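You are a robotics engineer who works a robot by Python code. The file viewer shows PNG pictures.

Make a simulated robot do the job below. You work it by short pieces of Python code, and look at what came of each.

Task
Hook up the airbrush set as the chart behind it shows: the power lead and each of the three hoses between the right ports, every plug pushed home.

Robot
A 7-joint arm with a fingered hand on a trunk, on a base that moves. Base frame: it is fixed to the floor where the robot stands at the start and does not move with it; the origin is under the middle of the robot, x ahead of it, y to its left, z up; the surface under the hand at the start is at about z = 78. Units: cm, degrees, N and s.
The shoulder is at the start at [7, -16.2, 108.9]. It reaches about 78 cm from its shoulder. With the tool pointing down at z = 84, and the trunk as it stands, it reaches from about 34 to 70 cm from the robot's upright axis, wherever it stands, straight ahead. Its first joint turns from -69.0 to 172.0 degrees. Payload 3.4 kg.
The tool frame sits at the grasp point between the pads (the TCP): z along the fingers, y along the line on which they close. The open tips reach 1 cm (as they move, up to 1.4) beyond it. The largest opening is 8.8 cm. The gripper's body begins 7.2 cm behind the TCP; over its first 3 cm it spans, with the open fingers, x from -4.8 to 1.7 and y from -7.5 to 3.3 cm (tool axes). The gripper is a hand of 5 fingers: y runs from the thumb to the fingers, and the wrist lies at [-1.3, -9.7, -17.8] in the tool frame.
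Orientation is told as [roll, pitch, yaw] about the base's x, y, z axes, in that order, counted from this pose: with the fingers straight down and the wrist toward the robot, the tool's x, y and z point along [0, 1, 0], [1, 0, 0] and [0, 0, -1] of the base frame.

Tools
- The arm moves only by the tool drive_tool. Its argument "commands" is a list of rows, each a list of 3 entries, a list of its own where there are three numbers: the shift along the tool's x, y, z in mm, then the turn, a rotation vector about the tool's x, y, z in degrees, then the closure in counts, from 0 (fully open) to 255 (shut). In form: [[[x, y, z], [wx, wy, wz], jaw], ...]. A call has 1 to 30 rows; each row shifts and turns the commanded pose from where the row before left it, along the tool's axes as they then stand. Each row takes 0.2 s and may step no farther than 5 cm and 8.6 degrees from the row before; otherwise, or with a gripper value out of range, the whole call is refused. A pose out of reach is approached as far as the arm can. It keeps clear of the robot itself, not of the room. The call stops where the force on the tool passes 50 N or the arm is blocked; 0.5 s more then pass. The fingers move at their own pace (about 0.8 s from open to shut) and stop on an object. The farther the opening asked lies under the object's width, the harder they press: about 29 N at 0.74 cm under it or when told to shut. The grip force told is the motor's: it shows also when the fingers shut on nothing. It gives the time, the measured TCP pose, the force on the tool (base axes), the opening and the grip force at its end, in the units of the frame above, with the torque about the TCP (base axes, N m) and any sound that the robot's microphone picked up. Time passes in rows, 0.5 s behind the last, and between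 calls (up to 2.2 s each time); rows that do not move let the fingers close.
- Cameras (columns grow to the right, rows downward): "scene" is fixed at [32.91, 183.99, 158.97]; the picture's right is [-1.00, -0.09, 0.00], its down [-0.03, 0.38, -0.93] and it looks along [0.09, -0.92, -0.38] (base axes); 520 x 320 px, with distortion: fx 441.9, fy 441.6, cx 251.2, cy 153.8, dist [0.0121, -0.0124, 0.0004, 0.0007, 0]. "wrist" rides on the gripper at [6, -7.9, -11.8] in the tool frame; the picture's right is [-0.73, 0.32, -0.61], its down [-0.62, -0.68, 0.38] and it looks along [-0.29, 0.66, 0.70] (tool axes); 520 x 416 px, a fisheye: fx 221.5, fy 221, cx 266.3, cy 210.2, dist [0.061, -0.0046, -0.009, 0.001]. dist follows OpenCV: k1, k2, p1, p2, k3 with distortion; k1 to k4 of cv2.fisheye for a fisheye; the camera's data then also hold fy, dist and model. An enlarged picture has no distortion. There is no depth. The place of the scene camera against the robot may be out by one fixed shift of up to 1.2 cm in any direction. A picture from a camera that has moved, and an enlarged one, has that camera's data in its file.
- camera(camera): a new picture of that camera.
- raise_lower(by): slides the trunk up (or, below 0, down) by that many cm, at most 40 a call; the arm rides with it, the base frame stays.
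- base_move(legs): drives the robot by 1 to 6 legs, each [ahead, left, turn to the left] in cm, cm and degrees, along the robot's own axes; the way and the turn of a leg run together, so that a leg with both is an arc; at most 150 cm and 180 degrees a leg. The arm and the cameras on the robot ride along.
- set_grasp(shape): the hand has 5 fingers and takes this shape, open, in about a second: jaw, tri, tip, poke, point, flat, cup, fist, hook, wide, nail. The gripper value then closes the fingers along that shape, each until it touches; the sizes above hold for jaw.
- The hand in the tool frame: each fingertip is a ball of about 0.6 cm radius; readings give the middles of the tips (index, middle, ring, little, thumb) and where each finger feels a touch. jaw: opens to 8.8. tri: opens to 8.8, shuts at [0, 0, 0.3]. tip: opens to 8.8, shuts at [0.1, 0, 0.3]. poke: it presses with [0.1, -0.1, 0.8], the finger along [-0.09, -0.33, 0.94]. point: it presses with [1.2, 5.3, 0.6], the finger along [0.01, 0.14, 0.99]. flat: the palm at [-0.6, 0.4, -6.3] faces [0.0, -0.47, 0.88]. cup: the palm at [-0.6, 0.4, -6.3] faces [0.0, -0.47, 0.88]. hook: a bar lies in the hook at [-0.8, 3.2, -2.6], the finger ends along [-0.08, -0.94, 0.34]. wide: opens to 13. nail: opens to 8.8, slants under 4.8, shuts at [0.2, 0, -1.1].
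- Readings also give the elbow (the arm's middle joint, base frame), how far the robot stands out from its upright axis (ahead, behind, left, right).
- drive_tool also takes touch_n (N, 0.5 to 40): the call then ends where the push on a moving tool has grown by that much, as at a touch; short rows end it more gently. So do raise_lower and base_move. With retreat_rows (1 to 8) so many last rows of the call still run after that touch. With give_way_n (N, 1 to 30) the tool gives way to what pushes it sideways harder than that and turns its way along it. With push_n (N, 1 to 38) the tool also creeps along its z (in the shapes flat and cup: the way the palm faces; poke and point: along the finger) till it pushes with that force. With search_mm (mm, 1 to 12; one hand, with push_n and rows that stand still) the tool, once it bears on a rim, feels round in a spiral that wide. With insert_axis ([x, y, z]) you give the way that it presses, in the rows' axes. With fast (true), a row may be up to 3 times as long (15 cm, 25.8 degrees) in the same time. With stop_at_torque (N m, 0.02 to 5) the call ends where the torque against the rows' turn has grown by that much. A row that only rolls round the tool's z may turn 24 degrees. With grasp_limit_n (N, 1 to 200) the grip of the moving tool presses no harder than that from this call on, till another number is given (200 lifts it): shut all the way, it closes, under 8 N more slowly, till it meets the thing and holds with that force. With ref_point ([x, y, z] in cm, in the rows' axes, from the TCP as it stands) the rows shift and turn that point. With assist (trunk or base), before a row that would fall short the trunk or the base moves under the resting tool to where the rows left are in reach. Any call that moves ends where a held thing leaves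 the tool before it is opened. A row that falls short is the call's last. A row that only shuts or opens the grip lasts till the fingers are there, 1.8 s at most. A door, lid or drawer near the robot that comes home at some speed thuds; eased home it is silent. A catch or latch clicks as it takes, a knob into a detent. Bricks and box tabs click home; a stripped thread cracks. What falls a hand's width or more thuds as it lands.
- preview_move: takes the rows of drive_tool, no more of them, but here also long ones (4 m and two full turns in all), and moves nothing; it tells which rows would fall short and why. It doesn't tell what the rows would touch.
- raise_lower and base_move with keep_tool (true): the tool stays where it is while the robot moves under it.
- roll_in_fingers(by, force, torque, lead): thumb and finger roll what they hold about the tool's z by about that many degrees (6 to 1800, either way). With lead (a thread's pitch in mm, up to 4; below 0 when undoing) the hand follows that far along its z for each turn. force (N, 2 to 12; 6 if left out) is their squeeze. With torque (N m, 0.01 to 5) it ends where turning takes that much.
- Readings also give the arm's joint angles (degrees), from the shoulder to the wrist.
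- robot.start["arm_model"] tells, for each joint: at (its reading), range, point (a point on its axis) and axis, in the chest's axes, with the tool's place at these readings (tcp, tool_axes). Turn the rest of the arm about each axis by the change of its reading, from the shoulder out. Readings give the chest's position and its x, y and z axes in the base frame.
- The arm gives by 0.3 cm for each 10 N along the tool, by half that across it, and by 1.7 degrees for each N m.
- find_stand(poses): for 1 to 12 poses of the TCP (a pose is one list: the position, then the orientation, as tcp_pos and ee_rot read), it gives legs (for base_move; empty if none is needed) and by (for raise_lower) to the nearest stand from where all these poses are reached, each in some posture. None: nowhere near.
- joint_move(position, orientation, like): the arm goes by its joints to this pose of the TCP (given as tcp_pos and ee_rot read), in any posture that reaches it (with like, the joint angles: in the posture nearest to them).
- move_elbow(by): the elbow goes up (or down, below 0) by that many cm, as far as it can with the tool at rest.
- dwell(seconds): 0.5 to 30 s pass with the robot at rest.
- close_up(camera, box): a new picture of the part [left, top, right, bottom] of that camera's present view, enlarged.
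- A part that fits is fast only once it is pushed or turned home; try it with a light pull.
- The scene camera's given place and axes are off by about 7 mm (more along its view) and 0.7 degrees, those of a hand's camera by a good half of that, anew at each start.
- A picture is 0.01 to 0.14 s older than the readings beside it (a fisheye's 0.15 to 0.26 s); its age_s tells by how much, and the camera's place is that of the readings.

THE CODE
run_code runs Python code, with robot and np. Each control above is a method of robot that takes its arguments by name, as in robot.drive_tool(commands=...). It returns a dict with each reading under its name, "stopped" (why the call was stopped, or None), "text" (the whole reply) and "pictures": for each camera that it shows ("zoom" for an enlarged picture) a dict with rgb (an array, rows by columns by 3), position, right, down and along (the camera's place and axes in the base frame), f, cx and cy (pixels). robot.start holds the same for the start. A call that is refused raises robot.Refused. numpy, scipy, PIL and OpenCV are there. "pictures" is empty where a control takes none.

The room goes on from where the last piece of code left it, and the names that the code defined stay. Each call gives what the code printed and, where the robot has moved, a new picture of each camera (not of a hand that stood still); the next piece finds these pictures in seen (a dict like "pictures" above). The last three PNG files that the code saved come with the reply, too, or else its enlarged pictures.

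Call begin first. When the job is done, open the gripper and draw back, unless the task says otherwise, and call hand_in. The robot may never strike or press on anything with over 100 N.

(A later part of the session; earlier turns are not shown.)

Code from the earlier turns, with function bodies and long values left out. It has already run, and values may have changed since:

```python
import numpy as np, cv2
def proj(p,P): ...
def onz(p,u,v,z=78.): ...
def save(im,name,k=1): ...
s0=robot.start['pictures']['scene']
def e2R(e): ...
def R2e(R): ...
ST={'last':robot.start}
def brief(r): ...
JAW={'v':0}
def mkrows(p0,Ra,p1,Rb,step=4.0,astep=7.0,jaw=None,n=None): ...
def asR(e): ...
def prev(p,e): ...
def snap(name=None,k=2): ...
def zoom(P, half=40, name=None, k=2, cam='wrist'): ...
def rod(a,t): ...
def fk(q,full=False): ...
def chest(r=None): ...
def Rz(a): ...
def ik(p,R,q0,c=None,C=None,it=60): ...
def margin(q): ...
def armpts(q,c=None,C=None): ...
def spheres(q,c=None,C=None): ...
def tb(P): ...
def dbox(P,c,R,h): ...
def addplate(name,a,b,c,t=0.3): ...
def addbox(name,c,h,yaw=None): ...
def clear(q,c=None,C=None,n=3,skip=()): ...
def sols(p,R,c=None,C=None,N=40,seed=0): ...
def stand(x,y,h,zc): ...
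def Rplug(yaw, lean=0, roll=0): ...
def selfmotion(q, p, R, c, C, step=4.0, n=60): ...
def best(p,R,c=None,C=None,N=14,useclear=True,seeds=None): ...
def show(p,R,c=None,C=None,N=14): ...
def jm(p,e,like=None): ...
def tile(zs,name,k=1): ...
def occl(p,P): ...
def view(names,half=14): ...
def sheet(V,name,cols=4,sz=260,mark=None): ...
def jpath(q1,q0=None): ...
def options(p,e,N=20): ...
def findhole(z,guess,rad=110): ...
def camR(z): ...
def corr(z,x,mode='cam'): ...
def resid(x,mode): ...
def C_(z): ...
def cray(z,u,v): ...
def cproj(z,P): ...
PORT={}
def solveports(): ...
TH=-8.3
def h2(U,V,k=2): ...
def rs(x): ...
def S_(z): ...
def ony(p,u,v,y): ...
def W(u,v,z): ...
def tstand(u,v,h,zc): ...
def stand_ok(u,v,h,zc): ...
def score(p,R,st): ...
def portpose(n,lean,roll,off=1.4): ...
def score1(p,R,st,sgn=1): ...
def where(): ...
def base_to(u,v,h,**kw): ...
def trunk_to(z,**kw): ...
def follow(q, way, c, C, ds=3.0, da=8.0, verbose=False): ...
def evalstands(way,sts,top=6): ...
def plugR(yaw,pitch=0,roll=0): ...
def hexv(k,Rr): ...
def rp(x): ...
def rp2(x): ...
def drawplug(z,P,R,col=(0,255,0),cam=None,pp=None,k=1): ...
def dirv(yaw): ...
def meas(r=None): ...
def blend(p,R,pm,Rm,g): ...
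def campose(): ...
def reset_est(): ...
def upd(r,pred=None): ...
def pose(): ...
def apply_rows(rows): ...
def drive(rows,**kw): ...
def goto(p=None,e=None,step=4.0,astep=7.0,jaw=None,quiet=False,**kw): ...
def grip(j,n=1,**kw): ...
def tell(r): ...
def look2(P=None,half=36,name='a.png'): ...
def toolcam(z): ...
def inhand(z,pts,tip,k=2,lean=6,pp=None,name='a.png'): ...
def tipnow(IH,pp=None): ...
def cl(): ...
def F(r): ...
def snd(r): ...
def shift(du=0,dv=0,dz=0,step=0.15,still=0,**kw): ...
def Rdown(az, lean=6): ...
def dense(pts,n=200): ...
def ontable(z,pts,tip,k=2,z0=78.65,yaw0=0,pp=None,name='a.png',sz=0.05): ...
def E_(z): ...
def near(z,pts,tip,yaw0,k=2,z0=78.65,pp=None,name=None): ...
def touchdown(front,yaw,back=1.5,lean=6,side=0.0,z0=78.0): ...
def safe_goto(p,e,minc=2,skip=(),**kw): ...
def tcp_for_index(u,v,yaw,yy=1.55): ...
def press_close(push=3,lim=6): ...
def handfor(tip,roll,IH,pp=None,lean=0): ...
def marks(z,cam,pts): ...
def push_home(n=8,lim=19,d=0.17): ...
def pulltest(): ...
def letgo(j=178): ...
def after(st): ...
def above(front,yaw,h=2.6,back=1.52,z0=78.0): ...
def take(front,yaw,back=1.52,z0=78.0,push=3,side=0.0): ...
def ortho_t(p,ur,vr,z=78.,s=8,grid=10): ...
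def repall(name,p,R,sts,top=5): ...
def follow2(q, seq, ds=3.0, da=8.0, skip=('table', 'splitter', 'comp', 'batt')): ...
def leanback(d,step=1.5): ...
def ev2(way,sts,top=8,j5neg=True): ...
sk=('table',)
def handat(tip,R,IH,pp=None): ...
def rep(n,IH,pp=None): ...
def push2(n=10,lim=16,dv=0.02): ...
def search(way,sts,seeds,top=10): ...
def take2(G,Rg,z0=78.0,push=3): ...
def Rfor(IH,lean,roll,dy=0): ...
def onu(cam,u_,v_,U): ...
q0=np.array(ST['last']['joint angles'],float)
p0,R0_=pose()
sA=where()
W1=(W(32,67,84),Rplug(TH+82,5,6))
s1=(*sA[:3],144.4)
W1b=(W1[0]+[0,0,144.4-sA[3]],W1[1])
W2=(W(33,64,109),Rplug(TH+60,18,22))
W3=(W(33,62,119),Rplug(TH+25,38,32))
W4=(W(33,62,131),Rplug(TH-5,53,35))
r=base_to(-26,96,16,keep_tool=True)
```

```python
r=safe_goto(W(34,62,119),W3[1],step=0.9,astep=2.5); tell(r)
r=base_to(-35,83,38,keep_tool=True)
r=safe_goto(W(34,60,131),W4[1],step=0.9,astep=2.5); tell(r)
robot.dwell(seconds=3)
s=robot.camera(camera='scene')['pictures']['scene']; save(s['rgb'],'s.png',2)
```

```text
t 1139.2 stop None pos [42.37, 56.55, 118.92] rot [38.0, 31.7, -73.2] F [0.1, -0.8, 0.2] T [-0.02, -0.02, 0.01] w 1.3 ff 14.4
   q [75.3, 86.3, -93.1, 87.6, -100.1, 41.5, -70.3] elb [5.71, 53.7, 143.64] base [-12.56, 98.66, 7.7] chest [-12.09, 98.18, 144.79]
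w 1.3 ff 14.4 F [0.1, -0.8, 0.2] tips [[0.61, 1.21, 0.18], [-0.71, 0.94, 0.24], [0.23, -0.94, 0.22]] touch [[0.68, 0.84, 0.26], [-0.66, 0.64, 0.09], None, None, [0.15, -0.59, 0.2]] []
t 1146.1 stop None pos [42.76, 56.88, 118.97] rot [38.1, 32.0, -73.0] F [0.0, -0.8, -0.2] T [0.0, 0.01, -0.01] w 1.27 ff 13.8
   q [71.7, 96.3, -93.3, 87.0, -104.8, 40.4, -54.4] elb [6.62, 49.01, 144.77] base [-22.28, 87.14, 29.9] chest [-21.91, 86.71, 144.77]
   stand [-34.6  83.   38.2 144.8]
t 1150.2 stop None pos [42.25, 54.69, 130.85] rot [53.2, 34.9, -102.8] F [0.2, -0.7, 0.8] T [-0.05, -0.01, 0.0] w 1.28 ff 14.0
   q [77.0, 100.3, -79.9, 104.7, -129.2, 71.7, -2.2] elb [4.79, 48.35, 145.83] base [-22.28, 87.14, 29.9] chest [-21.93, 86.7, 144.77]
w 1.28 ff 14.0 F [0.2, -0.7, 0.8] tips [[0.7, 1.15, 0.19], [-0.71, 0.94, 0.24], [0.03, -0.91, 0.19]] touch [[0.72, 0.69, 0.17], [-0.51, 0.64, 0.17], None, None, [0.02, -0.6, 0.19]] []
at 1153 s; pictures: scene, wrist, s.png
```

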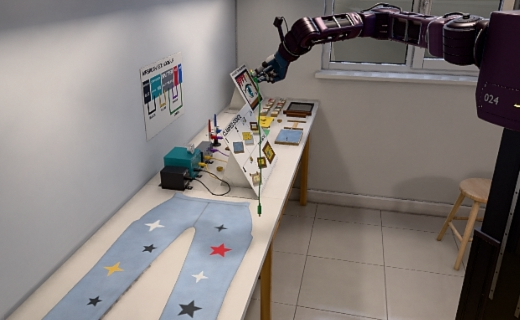

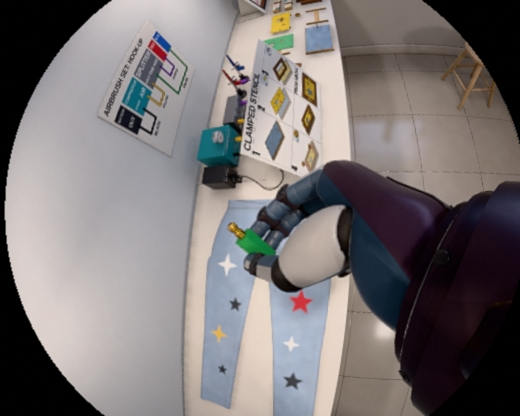

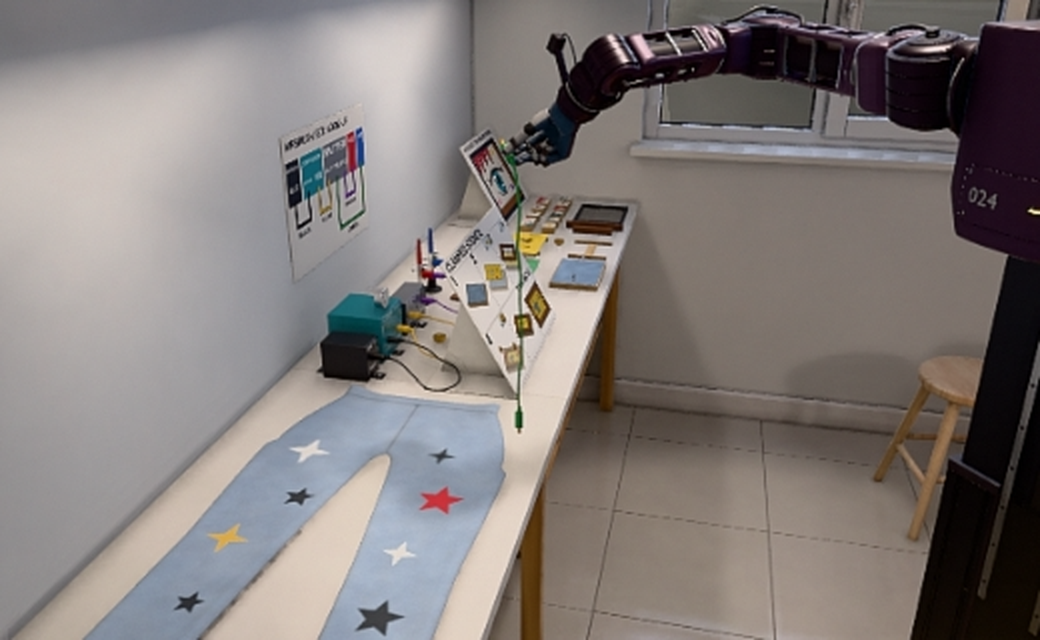

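```python
h=where()[2]
r=base_to(-44,83,h); r=base_to(-44,3,h); print(tb(pose()[0])); tell(r)
robot.dwell(seconds=2)
r=base_to(-34,-10,h); print(tb(pose()[0]))
robot.dwell(seconds=2)
s=robot.camera(camera='scene')['pictures']['scene']; z1=zoom(tuple(proj(S_(s0),W(40,-30,100))),half=80,cam='scene',name='b.png')
```

```text
t 1155.1 stop None pos [33.19, 55.81, 130.76] rot [53.1, 34.9, -103.1] F [0.6, -0.3, 0.6] T [-0.01, -0.01, 0.03] w 1.28 ff 13.9
   q [77.0, 100.4, -79.9, 104.6, -129.1, 71.6, -2.3] elb [-4.53, 49.49, 145.97] base [-31.05, 88.42, 29.5] chest [-31.23, 88.08, 144.75]
   stand [-43.5  83.   37.8 144.8]
t 1159.9 stop None pos [22.02, -22.66, 130.84] rot [53.0, 34.9, -102.0] F [0.8, -0.6, -0.3] T [-0.05, 0.0, 0.0] w 1.31 ff 14.0
   q [77.0, 100.4, -79.9, 104.7, -129.1, 71.6, -2.3] elb [-15.33, -29.41, 145.87] base [-43.03, 9.25, 30.3] chest [-42.91, 8.56, 144.78]
   stand [-43.9   2.9  38.6 144.8]
[ 24.94667087 -19.26970609 130.82282963]
w 1.31 ff 14.0 F [0.8, -0.6, -0.3] tips [[0.7, 1.15, 0.19], [-0.71, 0.94, 0.24], [-0.09, -1.0, 0.12]] touch [[0.69, 0.64, 0.19], [-0.64, 0.61, 0.25], None, None, [-0.04, -0.56, 0.17]] []
t 1163.8 stop None pos [29.73, -36.61, 131.17] rot [53.4, 34.7, -102.0] F [0.1, -0.1, -0.8] T [0.02, 0.02, -0.01] w 1.36 ff 13.6
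   q [77.0, 100.5, -79.8, 105.0, -129.2, 71.9, -2.2] elb [-7.44, -43.61, 145.85] base [-35.27, -5.29, 30.5] chest [-35.03, -5.38, 144.72]
   stand [-34.1 -10.3  38.8 144.7]
[ 34.66287262 -32.02963175 131.10155275]
at 1166 s; pictures: scene, wrist, b.png
```

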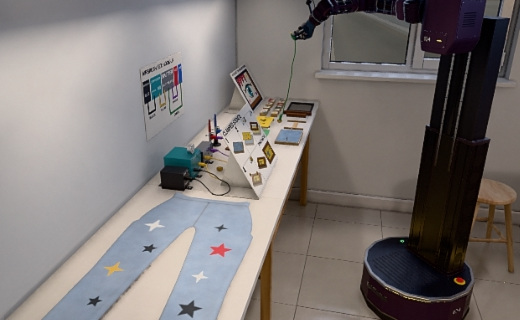

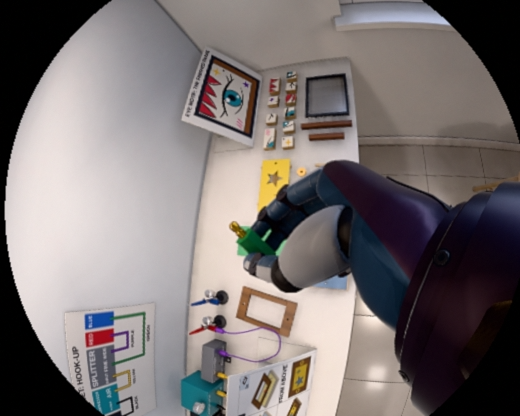

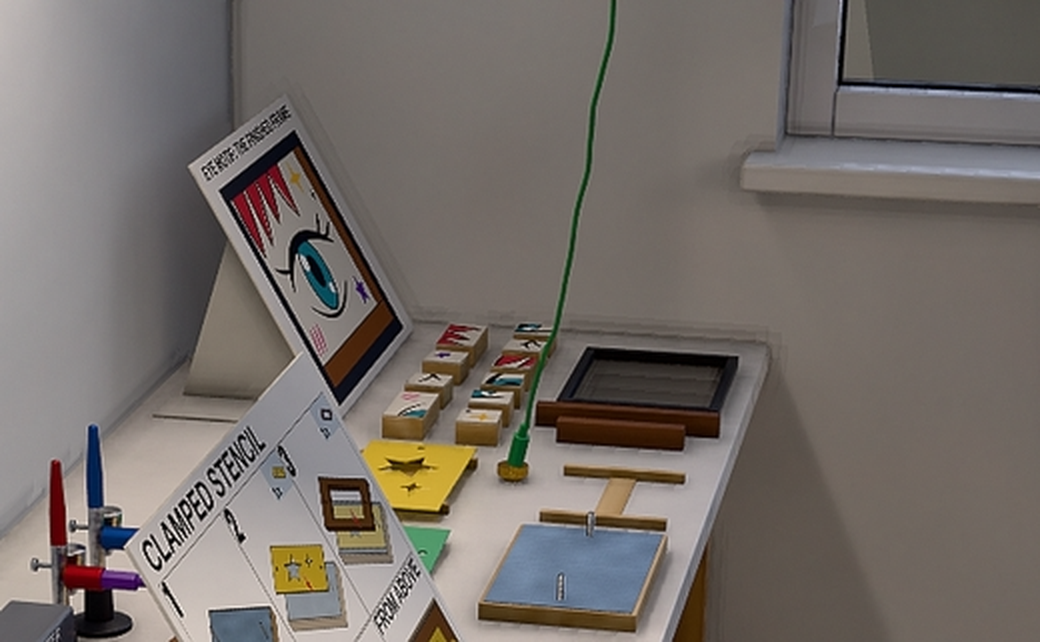

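```python
robot.dwell(seconds=10)
r=base_to(2,-33,h); print(tb(pose()[0])); tell(r)
robot.dwell(seconds=15)
z1=zoom(tuple(proj(S_(s0),W(70,-55,100))),half=70,cam='scene',name='b.png')
q0=np.array(ST['last']['joint angles'],float); p0,R0_=pose(); sA=where()
L1=(W(72,-56,123),Rplug(TH+5,45,32)); L2=(W(71,-49,116),Rplug(TH+15,32,30)); L3=(W(68,-39,108),Rplug(TH+20,18,28)); L4=(W(64.5,-27,98),Rplug(TH+15,6,24)); L5=(W(62.5,-16,90),Rplug(TH+3,2,20)); L6=(W(65.4,-14.7,85.4),Rplug(TH-2,4,18))
for sB,sC in [((3,-22,35,144.4),(4,-12,25,132)),((4,-20,35,144.4),(8,-10,30,130))]:
    seq=[(p0,R0_,sA),(*L1,sA),(*L2,sA),(*L2,sB),(*L3,sB),(*L3,(*sC[:3],144)),(*L4,(*sC[:3],140)),(*L5,sC),(*L6,(*sC[:3],sC[3]-3))]
    follow2(q0,seq,skip=('table',)); print()
```

```text
t 1181.5 stop None pos [62.24, -64.82, 131.15] rot [53.3, 34.8, -102.3] F [0.5, 0.1, -0.1] T [0.0, -0.03, 0.05] w 1.26 ff 14.3
   q [77.0, 100.4, -79.7, 104.9, -129.1, 71.9, -2.3] elb [25.06, -71.4, 145.9] base [-2.65, -33.0, 30.3] chest [-2.39, -33.29, 144.78]
   stand [  2.1 -33.   38.6 144.8]
[ 70.91903057 -55.24628356 130.98754703]
w 1.26 ff 14.3 F [0.5, 0.1, -0.1] tips [[0.7, 0.95, 0.23], [-0.74, 1.02, 0.2], [-0.06, -1.09, 0.15]] touch [[0.76, 0.71, 0.3], [-0.75, 0.64, 0.22], None, None, [-0.11, -0.73, 0.16]] []
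   0 [  49   99  -69   92 -121   49  -17] 18 (14.5, 'cam', 'wall')
   1 [  33   87  -54   87 -116   52  -37] 29 (12.4, 'cam', 'wall')
   2 [ 15  93 -44  77 -99  40 -57] 33 (12.4, 'cam', 'wall')
   3 [  51   79  -79   79 -109   52  -56] 29 (12.4, 'cam', 'wall')
   4 [ 68  74 -97  68 -98  47 -74] 31 (12.4, 'cam', 'wall')
   5 [  74   57 -113   73 -105   56  -50] 25 (12.6, 'cam', 'wall')
   6 [  80   39 -123   71  -96   64  -28] 17 (5.8, 'thumb', 'blue')
   7 [  76   31 -121   55  -93   65  -30] 16 (2.8, 'flange', 'blue')

   0 [  49   99  -69   92 -121   49  -17] 18 (14.5, 'cam', 'wall')
   1 [  33   87  -54   87 -116   52  -37] 29 (12.4, 'cam', 'wall')
   2 [  6  97 -42  77 -91  33 -60] 33 (12.4, 'cam', 'wall')
   3 [  30   81  -55   80 -111   53  -59] 28 (12.4, 'cam', 'wall')
   4 [  41   88  -76   80 -100   42  -70] 32 (12.4, 'cam', 'wall')
   5 [  67   72 -107   88 -113   56  -43] 25 (12.6, 'cam', 'wall')
   6 [  84   55 -123   92 -104   67  -17] 14 (5.8, 'thumb', 'blue')
   7 [  83   47 -126   80 -100   65  -15] 16 (2.8, 'flange', 'blue')
at 1197 s; pictures: scene, wrist, b.png
```

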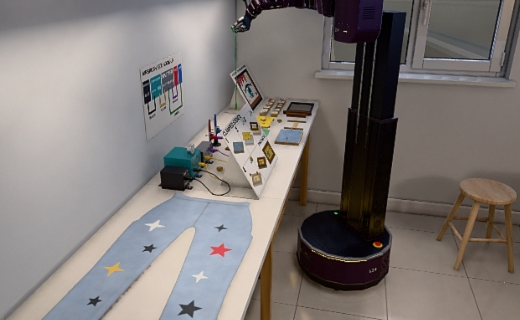

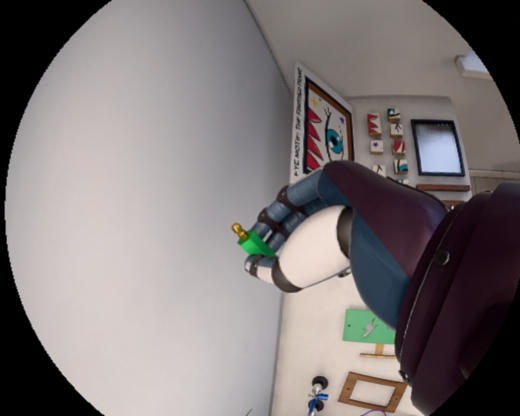

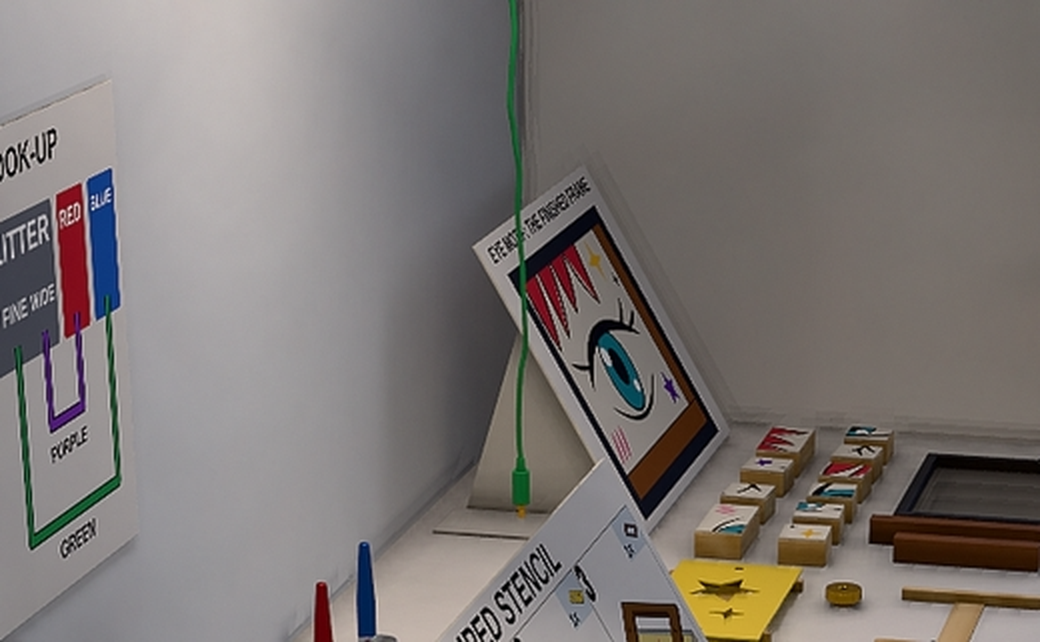

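```python
r=safe_goto(W(72,-57.5,125.5),Rplug(TH,48,33),step=0.8,astep=2)
robot.dwell(seconds=2)
r=safe_goto(W(72.5,-54,122),Rplug(TH+5,42,32),step=0.6,astep=2)
r=safe_goto(W(72,-48,117),Rplug(TH+15,32,30),step=0.8,astep=2); cl()
r=base_to(5,-18,35,keep_tool=True)
r=safe_goto(W(70,-39,109),Rplug(TH+20,18,28),step=1.0,astep=2); cl(); tell(r)
w=snap('w.png')
q0=np.array(ST['last']['joint angles'],float); p0,R0_=pose(); sA=where()
for sC in [(10,-4,30,130),(12,0,30,130),(10,0,40,130)]:
    seq=[(p0,R0_,sA),(p0,R0_,(*sC[:3],144)),(*L4,(*sC[:3],140)),(*L5,sC),(*L6,(*sC[:3],sC[3]-2))]
    follow2(q0,seq,skip=('table',)); print()
```

```text
t 1200.9 stop None pos [63.15, -67.35, 125.57] rot [47.9, 33.3, -98.4] F [-0.1, -0.6, -0.1] T [-0.03, 0.01, 0.0] w 1.28 ff 13.8
   q [72.3, 100.1, -84.9, 95.8, -125.1, 57.8, -12.5] elb [25.12, -71.39, 146.09] base [-2.65, -33.0, 30.3] chest [-2.28, -33.48, 144.75]
t 1205.4 stop None pos [63.98, -63.87, 121.95] rot [41.7, 31.9, -93.4] F [0.0, -0.1, -1.3] T [-0.01, 0.02, 0.0] w 1.26 ff 13.9
   q [69.9, 95.0, -85.8, 92.4, -121.4, 55.4, -20.5] elb [27.6, -70.14, 144.85] base [-2.65, -33.0, 30.3] chest [-2.27, -33.44, 144.75]
t 1208.2 stop None pos [64.47, -57.72, 116.92] rot [32.4, 30.1, -83.2] F [-0.3, 0.5, -0.7] T [0.0, 0.04, -0.01] w 1.26 ff 14.1
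   q [67.2, 86.5, -86.6, 87.4, -115.8, 53.9, -35.5] elb [31.1, -67.79, 143.08] base [-2.65, -33.0, 30.3] chest [-2.26, -33.43, 144.75]
[(11.6, 'cam', 'wall'), (13.5, 'fing', 'wall'), (13.9, 'palm', 'wall'), (14.2, 'thumb', 'wall')]
t 1212.6 stop None pos [64.31, -57.89, 116.97] rot [32.1, 29.7, -83.4] F [-0.6, -0.2, -0.2] T [0.04, 0.02, 0.01] w 1.26 ff 14.2
   q [60.0, 97.1, -85.4, 80.0, -98.9, 41.8, -60.2] elb [29.49, -57.98, 144.48] base [2.61, -18.36, 26.6] chest [2.86, -18.83, 144.13]
   stand [  5.2 -17.8  34.9 144.1]
t 1216.4 stop None pos [63.65, -48.5, 109.02] rot [18.1, 27.9, -78.1] F [-0.7, 0.7, -0.3] T [0.02, -0.02, 0.0] w 1.26 ff 14.1
   q [56.7, 84.1, -85.8, 79.9, -104.9, 49.5, -60.7] elb [34.4, -54.56, 140.95] base [2.61, -18.36, 26.6] chest [2.86, -18.91, 144.07]
[(10.6, 'cam', 'wall'), (13.9, 'palm', 'wall'), (14.3, 'fing', 'wall'), (15.1, 'thumb', 'wall')]
w 1.26 ff 14.1 F [-0.7, 0.7, -0.3] tips [[0.58, 1.09, 0.2], [-0.69, 0.99, 0.27], [-0.04, -0.97, 0.18]] touch [[0.68, 0.71, 0.16], [-0.65, 0.53, 0.22], None, None, [-0.03, -0.57, 0.18]] []
   0 [ 23  90 -61  71 -85  39 -88] 35 (10.5, 'cam', 'wall')
   1 [  57   80  -99   89 -114   52  -49] 29 (11.0, 'cam', 'wall')
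   2 [  82   66 -122   99 -110   67  -20] 14 (5.8, 'thumb', 'blue')
   3 [  78   58 -121   87 -108   65  -16] 15 (2.8, 'flange', 'blue')

   0 [  10   94  -56   68  -70   32 -100] 35 (10.5, 'cam', 'wall')
   1 [  30   85  -73   91 -114   49  -53] 32 (11.0, 'cam', 'wall')
   2 [  68   75 -106  104 -116   70  -23] 11 (5.8, 'thumb', 'blue')
   3 [  77   65 -121   93 -112   64  -16] 14 (2.8, 'flange', 'blue')

   0 [  24   97  -88   59  -34   27 -125] 36 (10.5, 'cam', 'wall')
   1 [   5   93  -63   86 -103   34  -53] 47 (11.0, 'cam', 'wall')
   2 [  24   86  -63  102 -115   67  -27] 14 (5.8, 'thumb', 'blue')
   3 [  39   78  -77   92 -116   68  -23] 13 (2.8, 'flange', 'blue')
at 1216 s; pictures: scene, wrist, w.png
```

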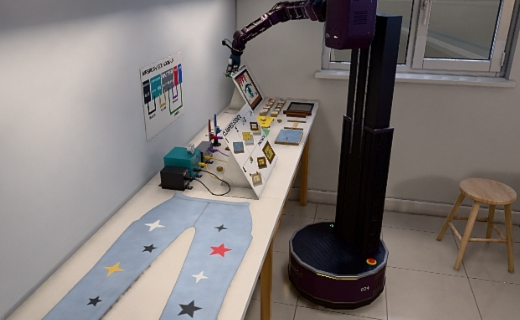

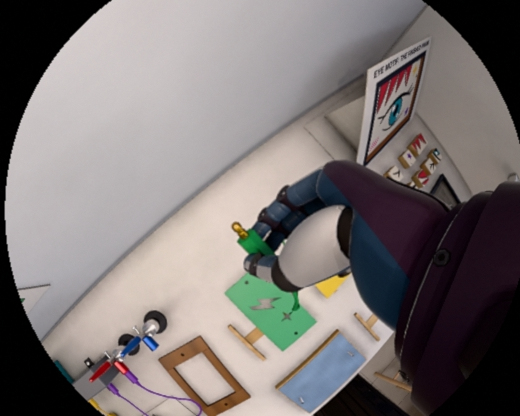

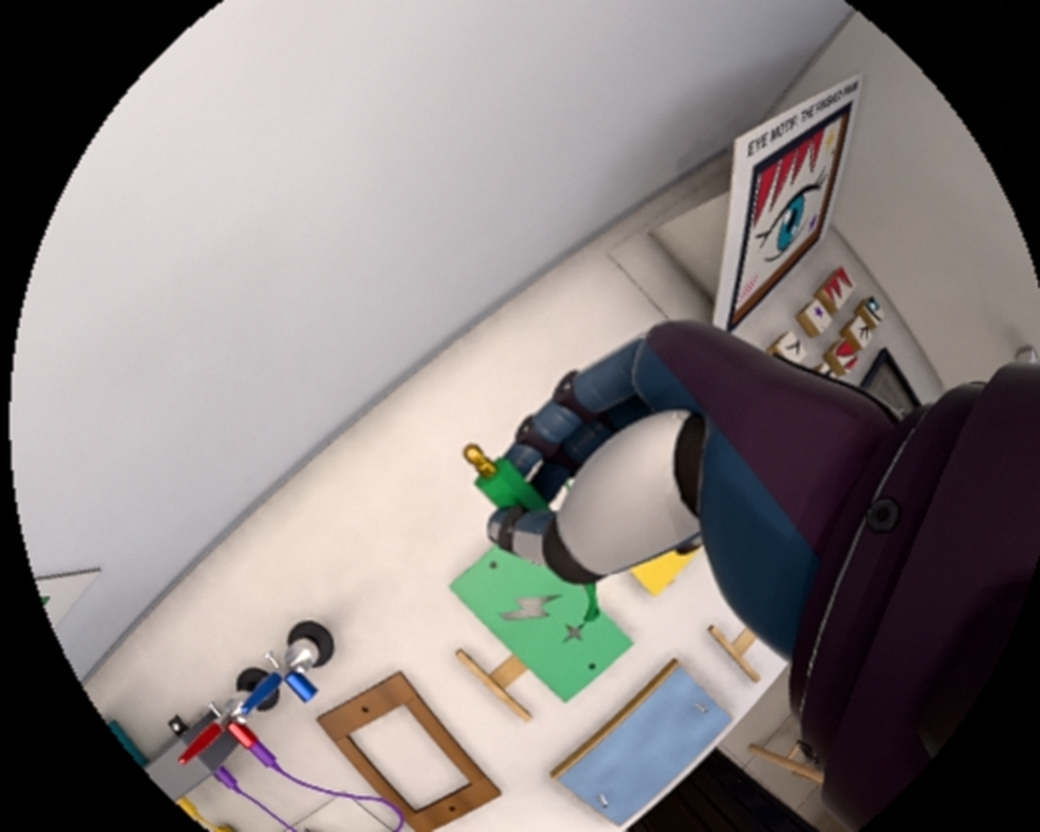

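```python
z1=zoom(tuple(proj(S_(s0),W(66,-50,94))),half=50,cam='scene',name='b.png')
zb=zoom((290,275),half=60,name='a.png')
```

```text
at 1216 s; pictures: b.png, a.png
```

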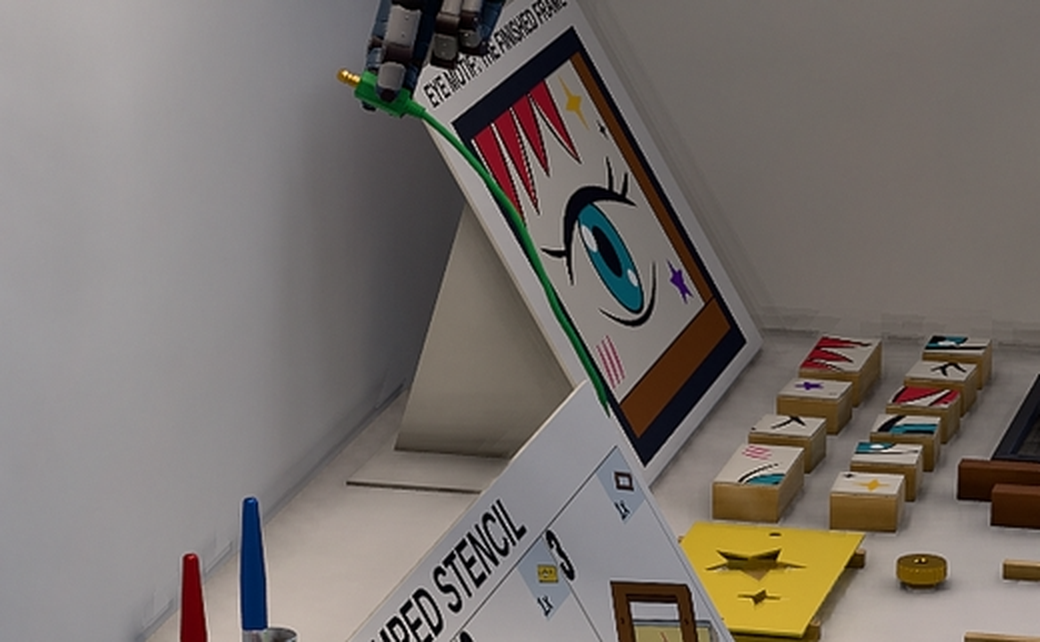

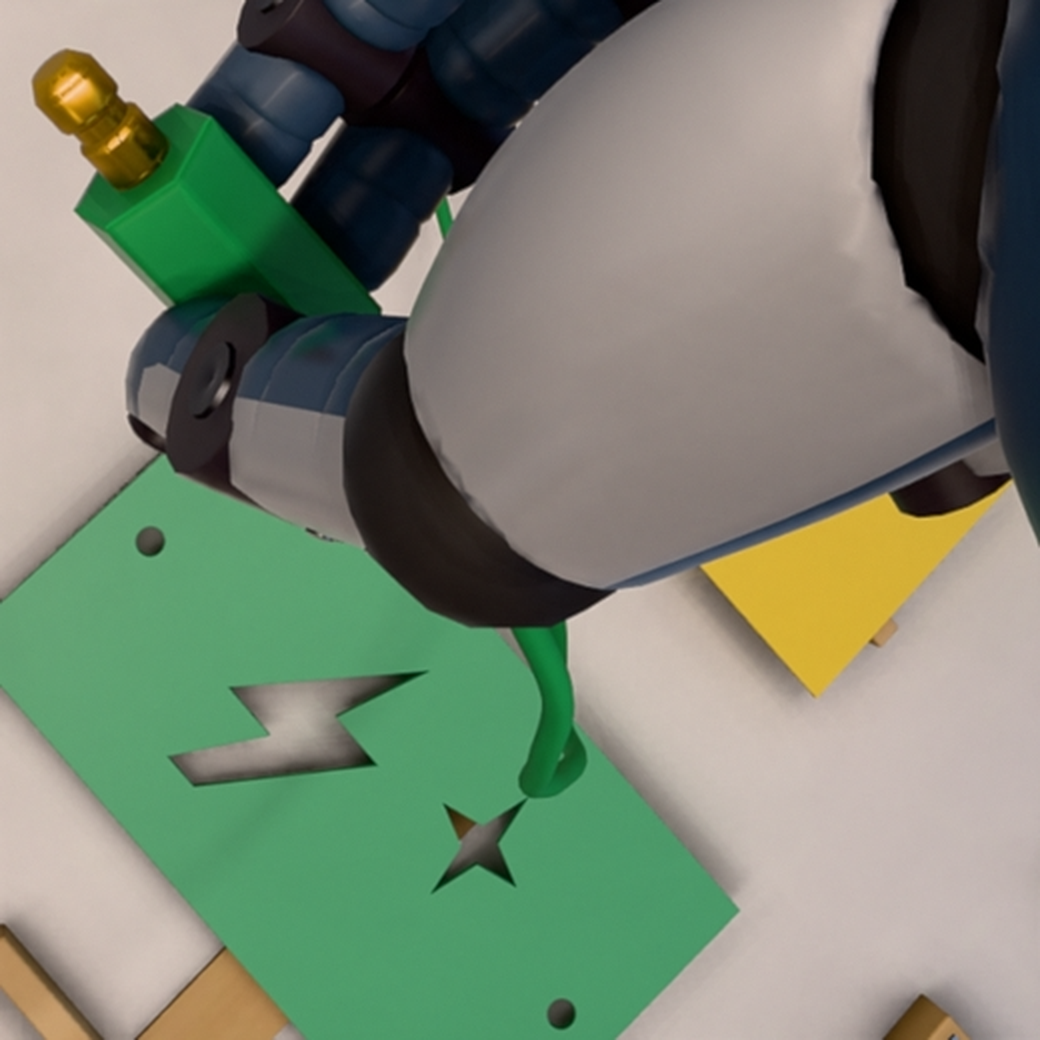

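```python
r=safe_goto(W(69,-31,108),Rplug(TH+25,12,28),step=1.0,astep=2); cl()
r=base_to(10,-3,33,keep_tool=True)
r=safe_goto(W(66,-21,101),Rplug(TH+20,4,24),step=1.0,astep=2); cl(); tell(r)
w=snap('w.png')
z1=zoom(tuple(proj(S_(s0),W(64,-35,90))),half=50,cam='scene',name='b.png')
```

```text
t 1218.7 stop None pos [63.83, -40.41, 107.97] rot [12.0, 28.1, -73.5] F [0.1, -0.5, 0.4] T [0.0, -0.01, 0.01] w 1.26 ff 13.3
   q [59.3, 75.4, -84.2, 81.7, -108.2, 59.4, -60.2] elb [37.74, -51.76, 139.29] base [2.61, -18.36, 26.6] chest [2.89, -18.86, 144.07]
[(10.4, 'cam', 'wall'), (13.7, 'palm', 'wall'), (14.6, 'fing', 'wall'), (15.1, 'flange', 'wall')]
t 1222.9 stop None pos [63.72, -40.63, 108.05] rot [11.9, 28.3, -73.2] F [0.9, 0.3, 0.1] T [0.0, 0.01, -0.01] w 1.17 ff 13.8
   q [50.3, 91.2, -86.4, 82.5, -96.2, 44.9, -78.3] elb [37.12, -43.59, 142.71] base [9.81, -4.48, 24.7] chest [9.99, -4.7, 144.12]
   stand [ 10.4  -3.   33.  144.1]
t 1226.0 stop None pos [62.46, -30.2, 101.21] rot [4.2, 24.0, -78.3] F [0.0, -0.3, -0.4] T [0.0, 0.01, 0.01] w 1.25 ff 13.6
   q [48.4, 76.5, -86.8, 88.8, -116.1, 57.0, -50.4] elb [42.25, -39.91, 137.43] base [9.81, -4.48, 24.7] chest [10.15, -4.67, 144.05]
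[(11.3, 'fing', 'blue'), (11.7, 'cam', 'wall'), (12.2, 'thumb', 'blue'), (13.3, 'palm', 'blue')]
w 1.25 ff 13.6 F [0.0, -0.3, -0.4] tips [[0.71, 1.04, 0.16], [-0.9, 0.97, 0.29], [-0.04, -0.97, 0.18]] touch [[0.72, 0.83, 0.24], [-0.78, 0.73, 0.28], None, None, [-0.12, -0.62, 0.21]] []
at 1226 s; pictures: scene, wrist, w.png, b.png
```

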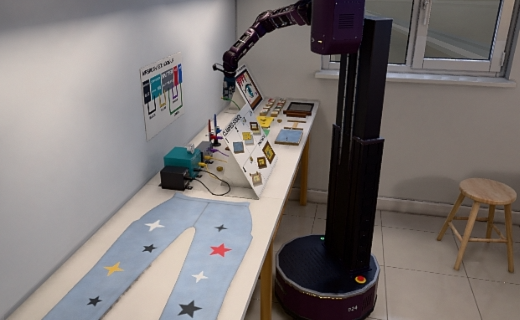

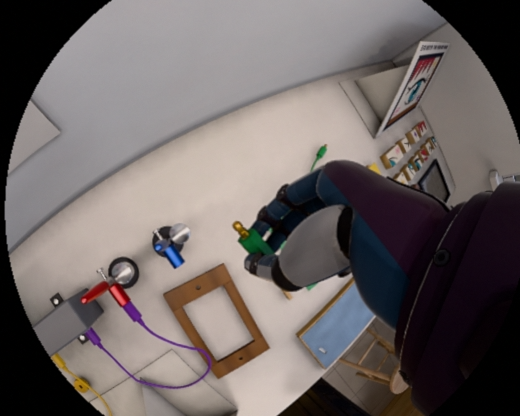

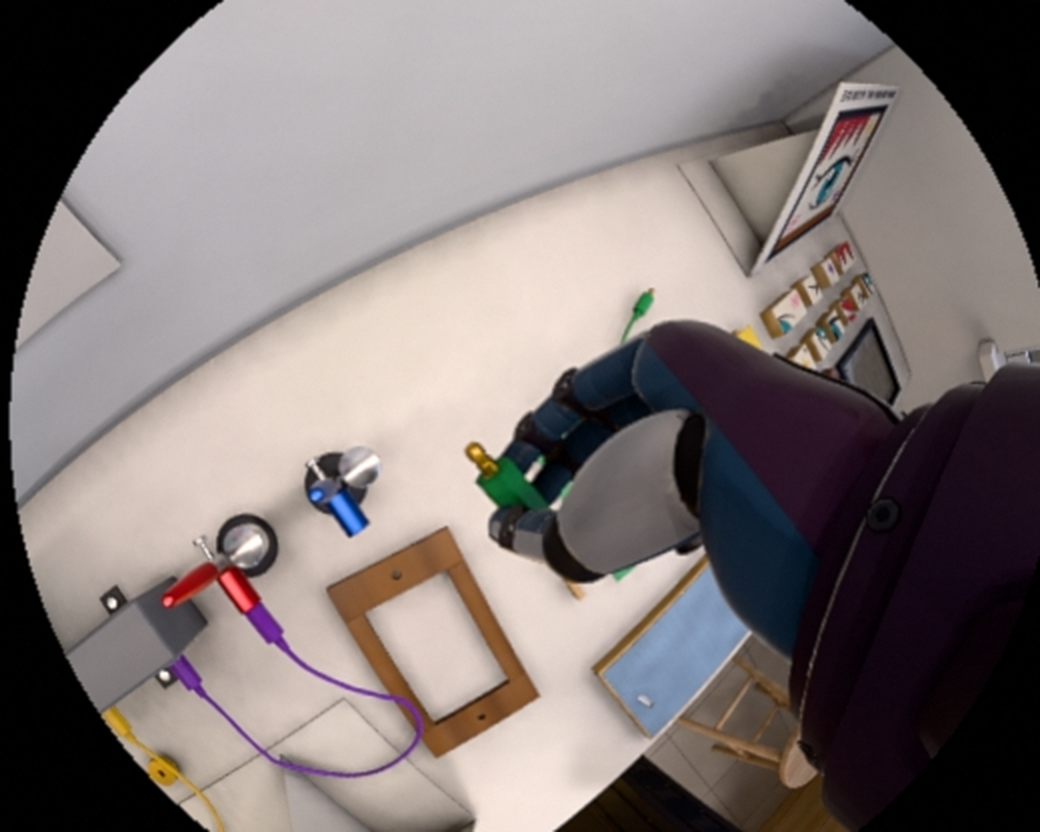

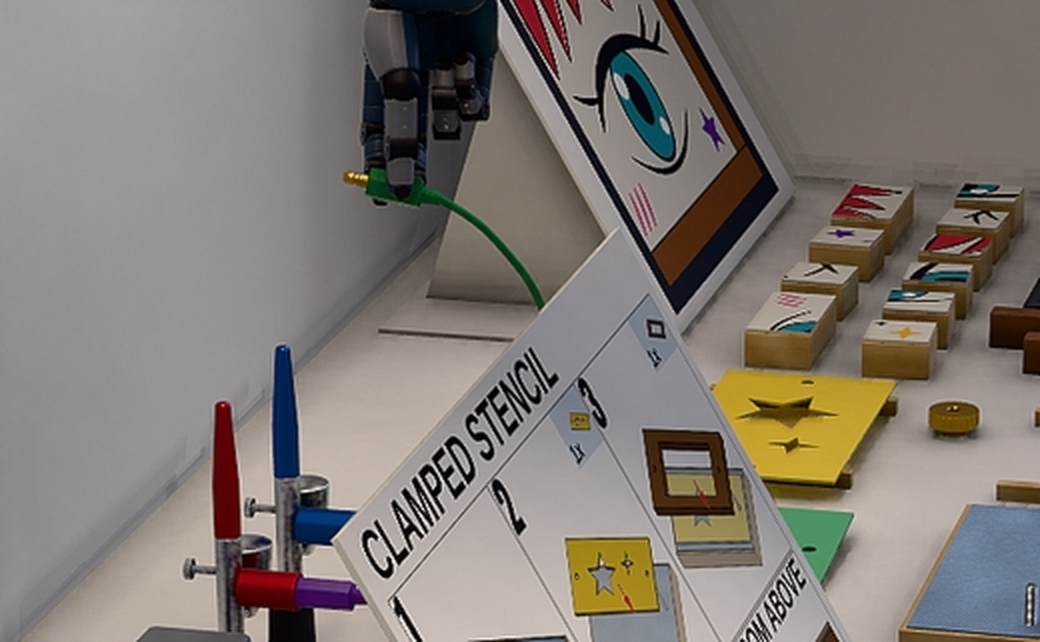

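```python
print('tail',tb(onz(E_(w),322,152,78.7)),tb(onz(E_(w),326,145,78.7)))
r=safe_goto(W(63,-16,99),Rplug(TH+8,0,20),step=1.0,astep=2); cl()
r=trunk_to(134,touch_n=6); cl(); tell(r)
w=snap('w.png')
a=zoom(pose()[0]+pose()[1]@[1.0,0,0.4],half=36,name='a.png')
```

```text
tail [ 68.38646335 -50.01856445  78.7       ] [ 69.21204967 -52.15248256  78.7       ]
t 1227.8 stop None pos [60.01, -24.65, 98.94] rot [0.0, 20.0, -90.5] F [-0.4, -0.1, 0.6] T [0.03, 0.03, 0.02] w 1.17 ff 14.0
   q [48.1, 67.8, -86.8, 91.6, -119.5, 69.8, -30.9] elb [43.99, -36.58, 134.71] base [9.81, -4.48, 24.7] chest [10.15, -4.62, 144.05]
[(9.1, 'fing', 'blue'), (10.4, 'thumb', 'blue'), (10.6, 'palm', 'blue'), (12.7, 'flange', 'sign')]
t 1234.7 stop None pos [60.02, -24.58, 88.84] rot [0.0, 20.0, -90.4] F [0.5, 0.3, -0.2] T [0.01, 0.01, 0.02] w 1.32 ff 14.5
   q [49.1, 67.6, -88.3, 91.2, -119.2, 69.1, -30.8] elb [44.22, -36.33, 124.83] base [9.81, -4.48, 24.7] chest [10.08, -4.66, 134.25]
[(5.1, 'thumb', 'blue'), (5.2, 'palm', 'blue'), (5.7, 'fing', 'blue'), (6.2, 'flange', 'blue')]
w 1.32 ff 14.5 F [0.5, 0.3, -0.2] tips [[0.56, 1.15, 0.16], [-0.84, 1.11, 0.12], [-0.01, -1.0, 0.19]] touch [[0.59, 0.66, 0.31], [-0.8, 0.68, 0.33], None, None, [-0.1, -0.62, 0.23]] []
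at 1235 s; pictures: scene, wrist, w.png, a.png
```

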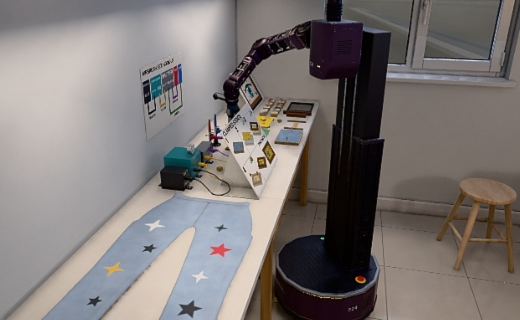

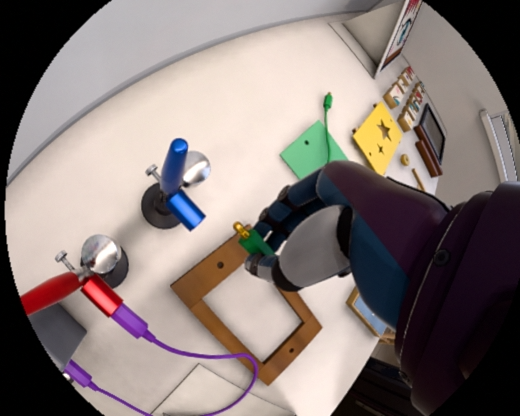

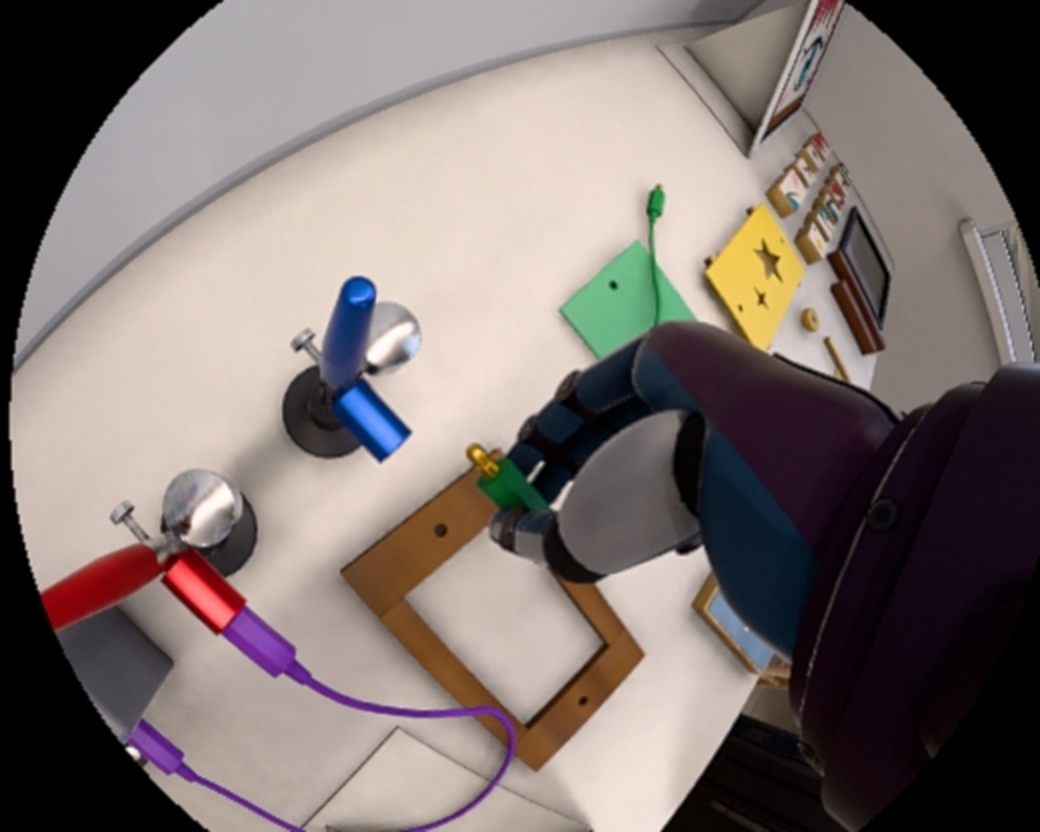

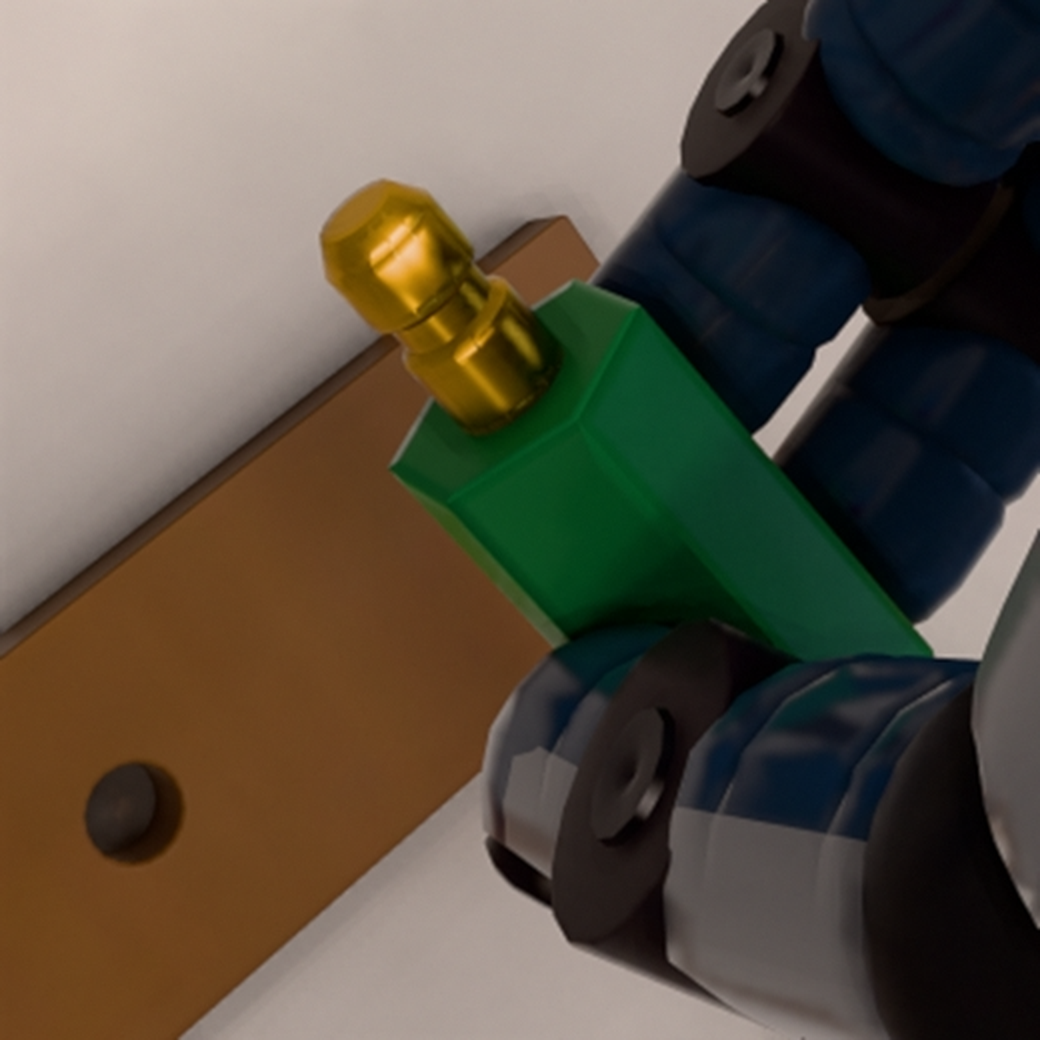

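```python
print('tail',tb(onz(E_(w),328,102,78.7)),tb(onz(E_(w),330,92,78.7)))
IH=inhand(a,[(3,0,(575,280)),(2,0,(638,305)),(1,0,(578,419)),(0,0,(448,503)),(5,0,(389,468))],(355,212),lean=0,name='b.png')
zc=zoom((190,212),half=40,name='a.png')
print(np.round(proj(E_(zc),PORT['blue'])*2))
```

```text
tail [ 66.71514083 -45.6968962   78.7       ] [ 67.89354468 -48.22435982  78.7       ]
front [ 1.34 -0.04  0.03] yaw,pitch,roll [-2.9 11.6  1.7] sd [0.03 0.05 0.07 0.68 0.77 0.82] res [-0.6  0.1 -0.2  0.4 -0.3  0.2  0.4 -0.1  0.8 -0.2 -0.2 -0.4 -0.5 -0.3
 -0.4  1.9]
[670. 643.]
at 1235 s; pictures: b.png, a.png
```

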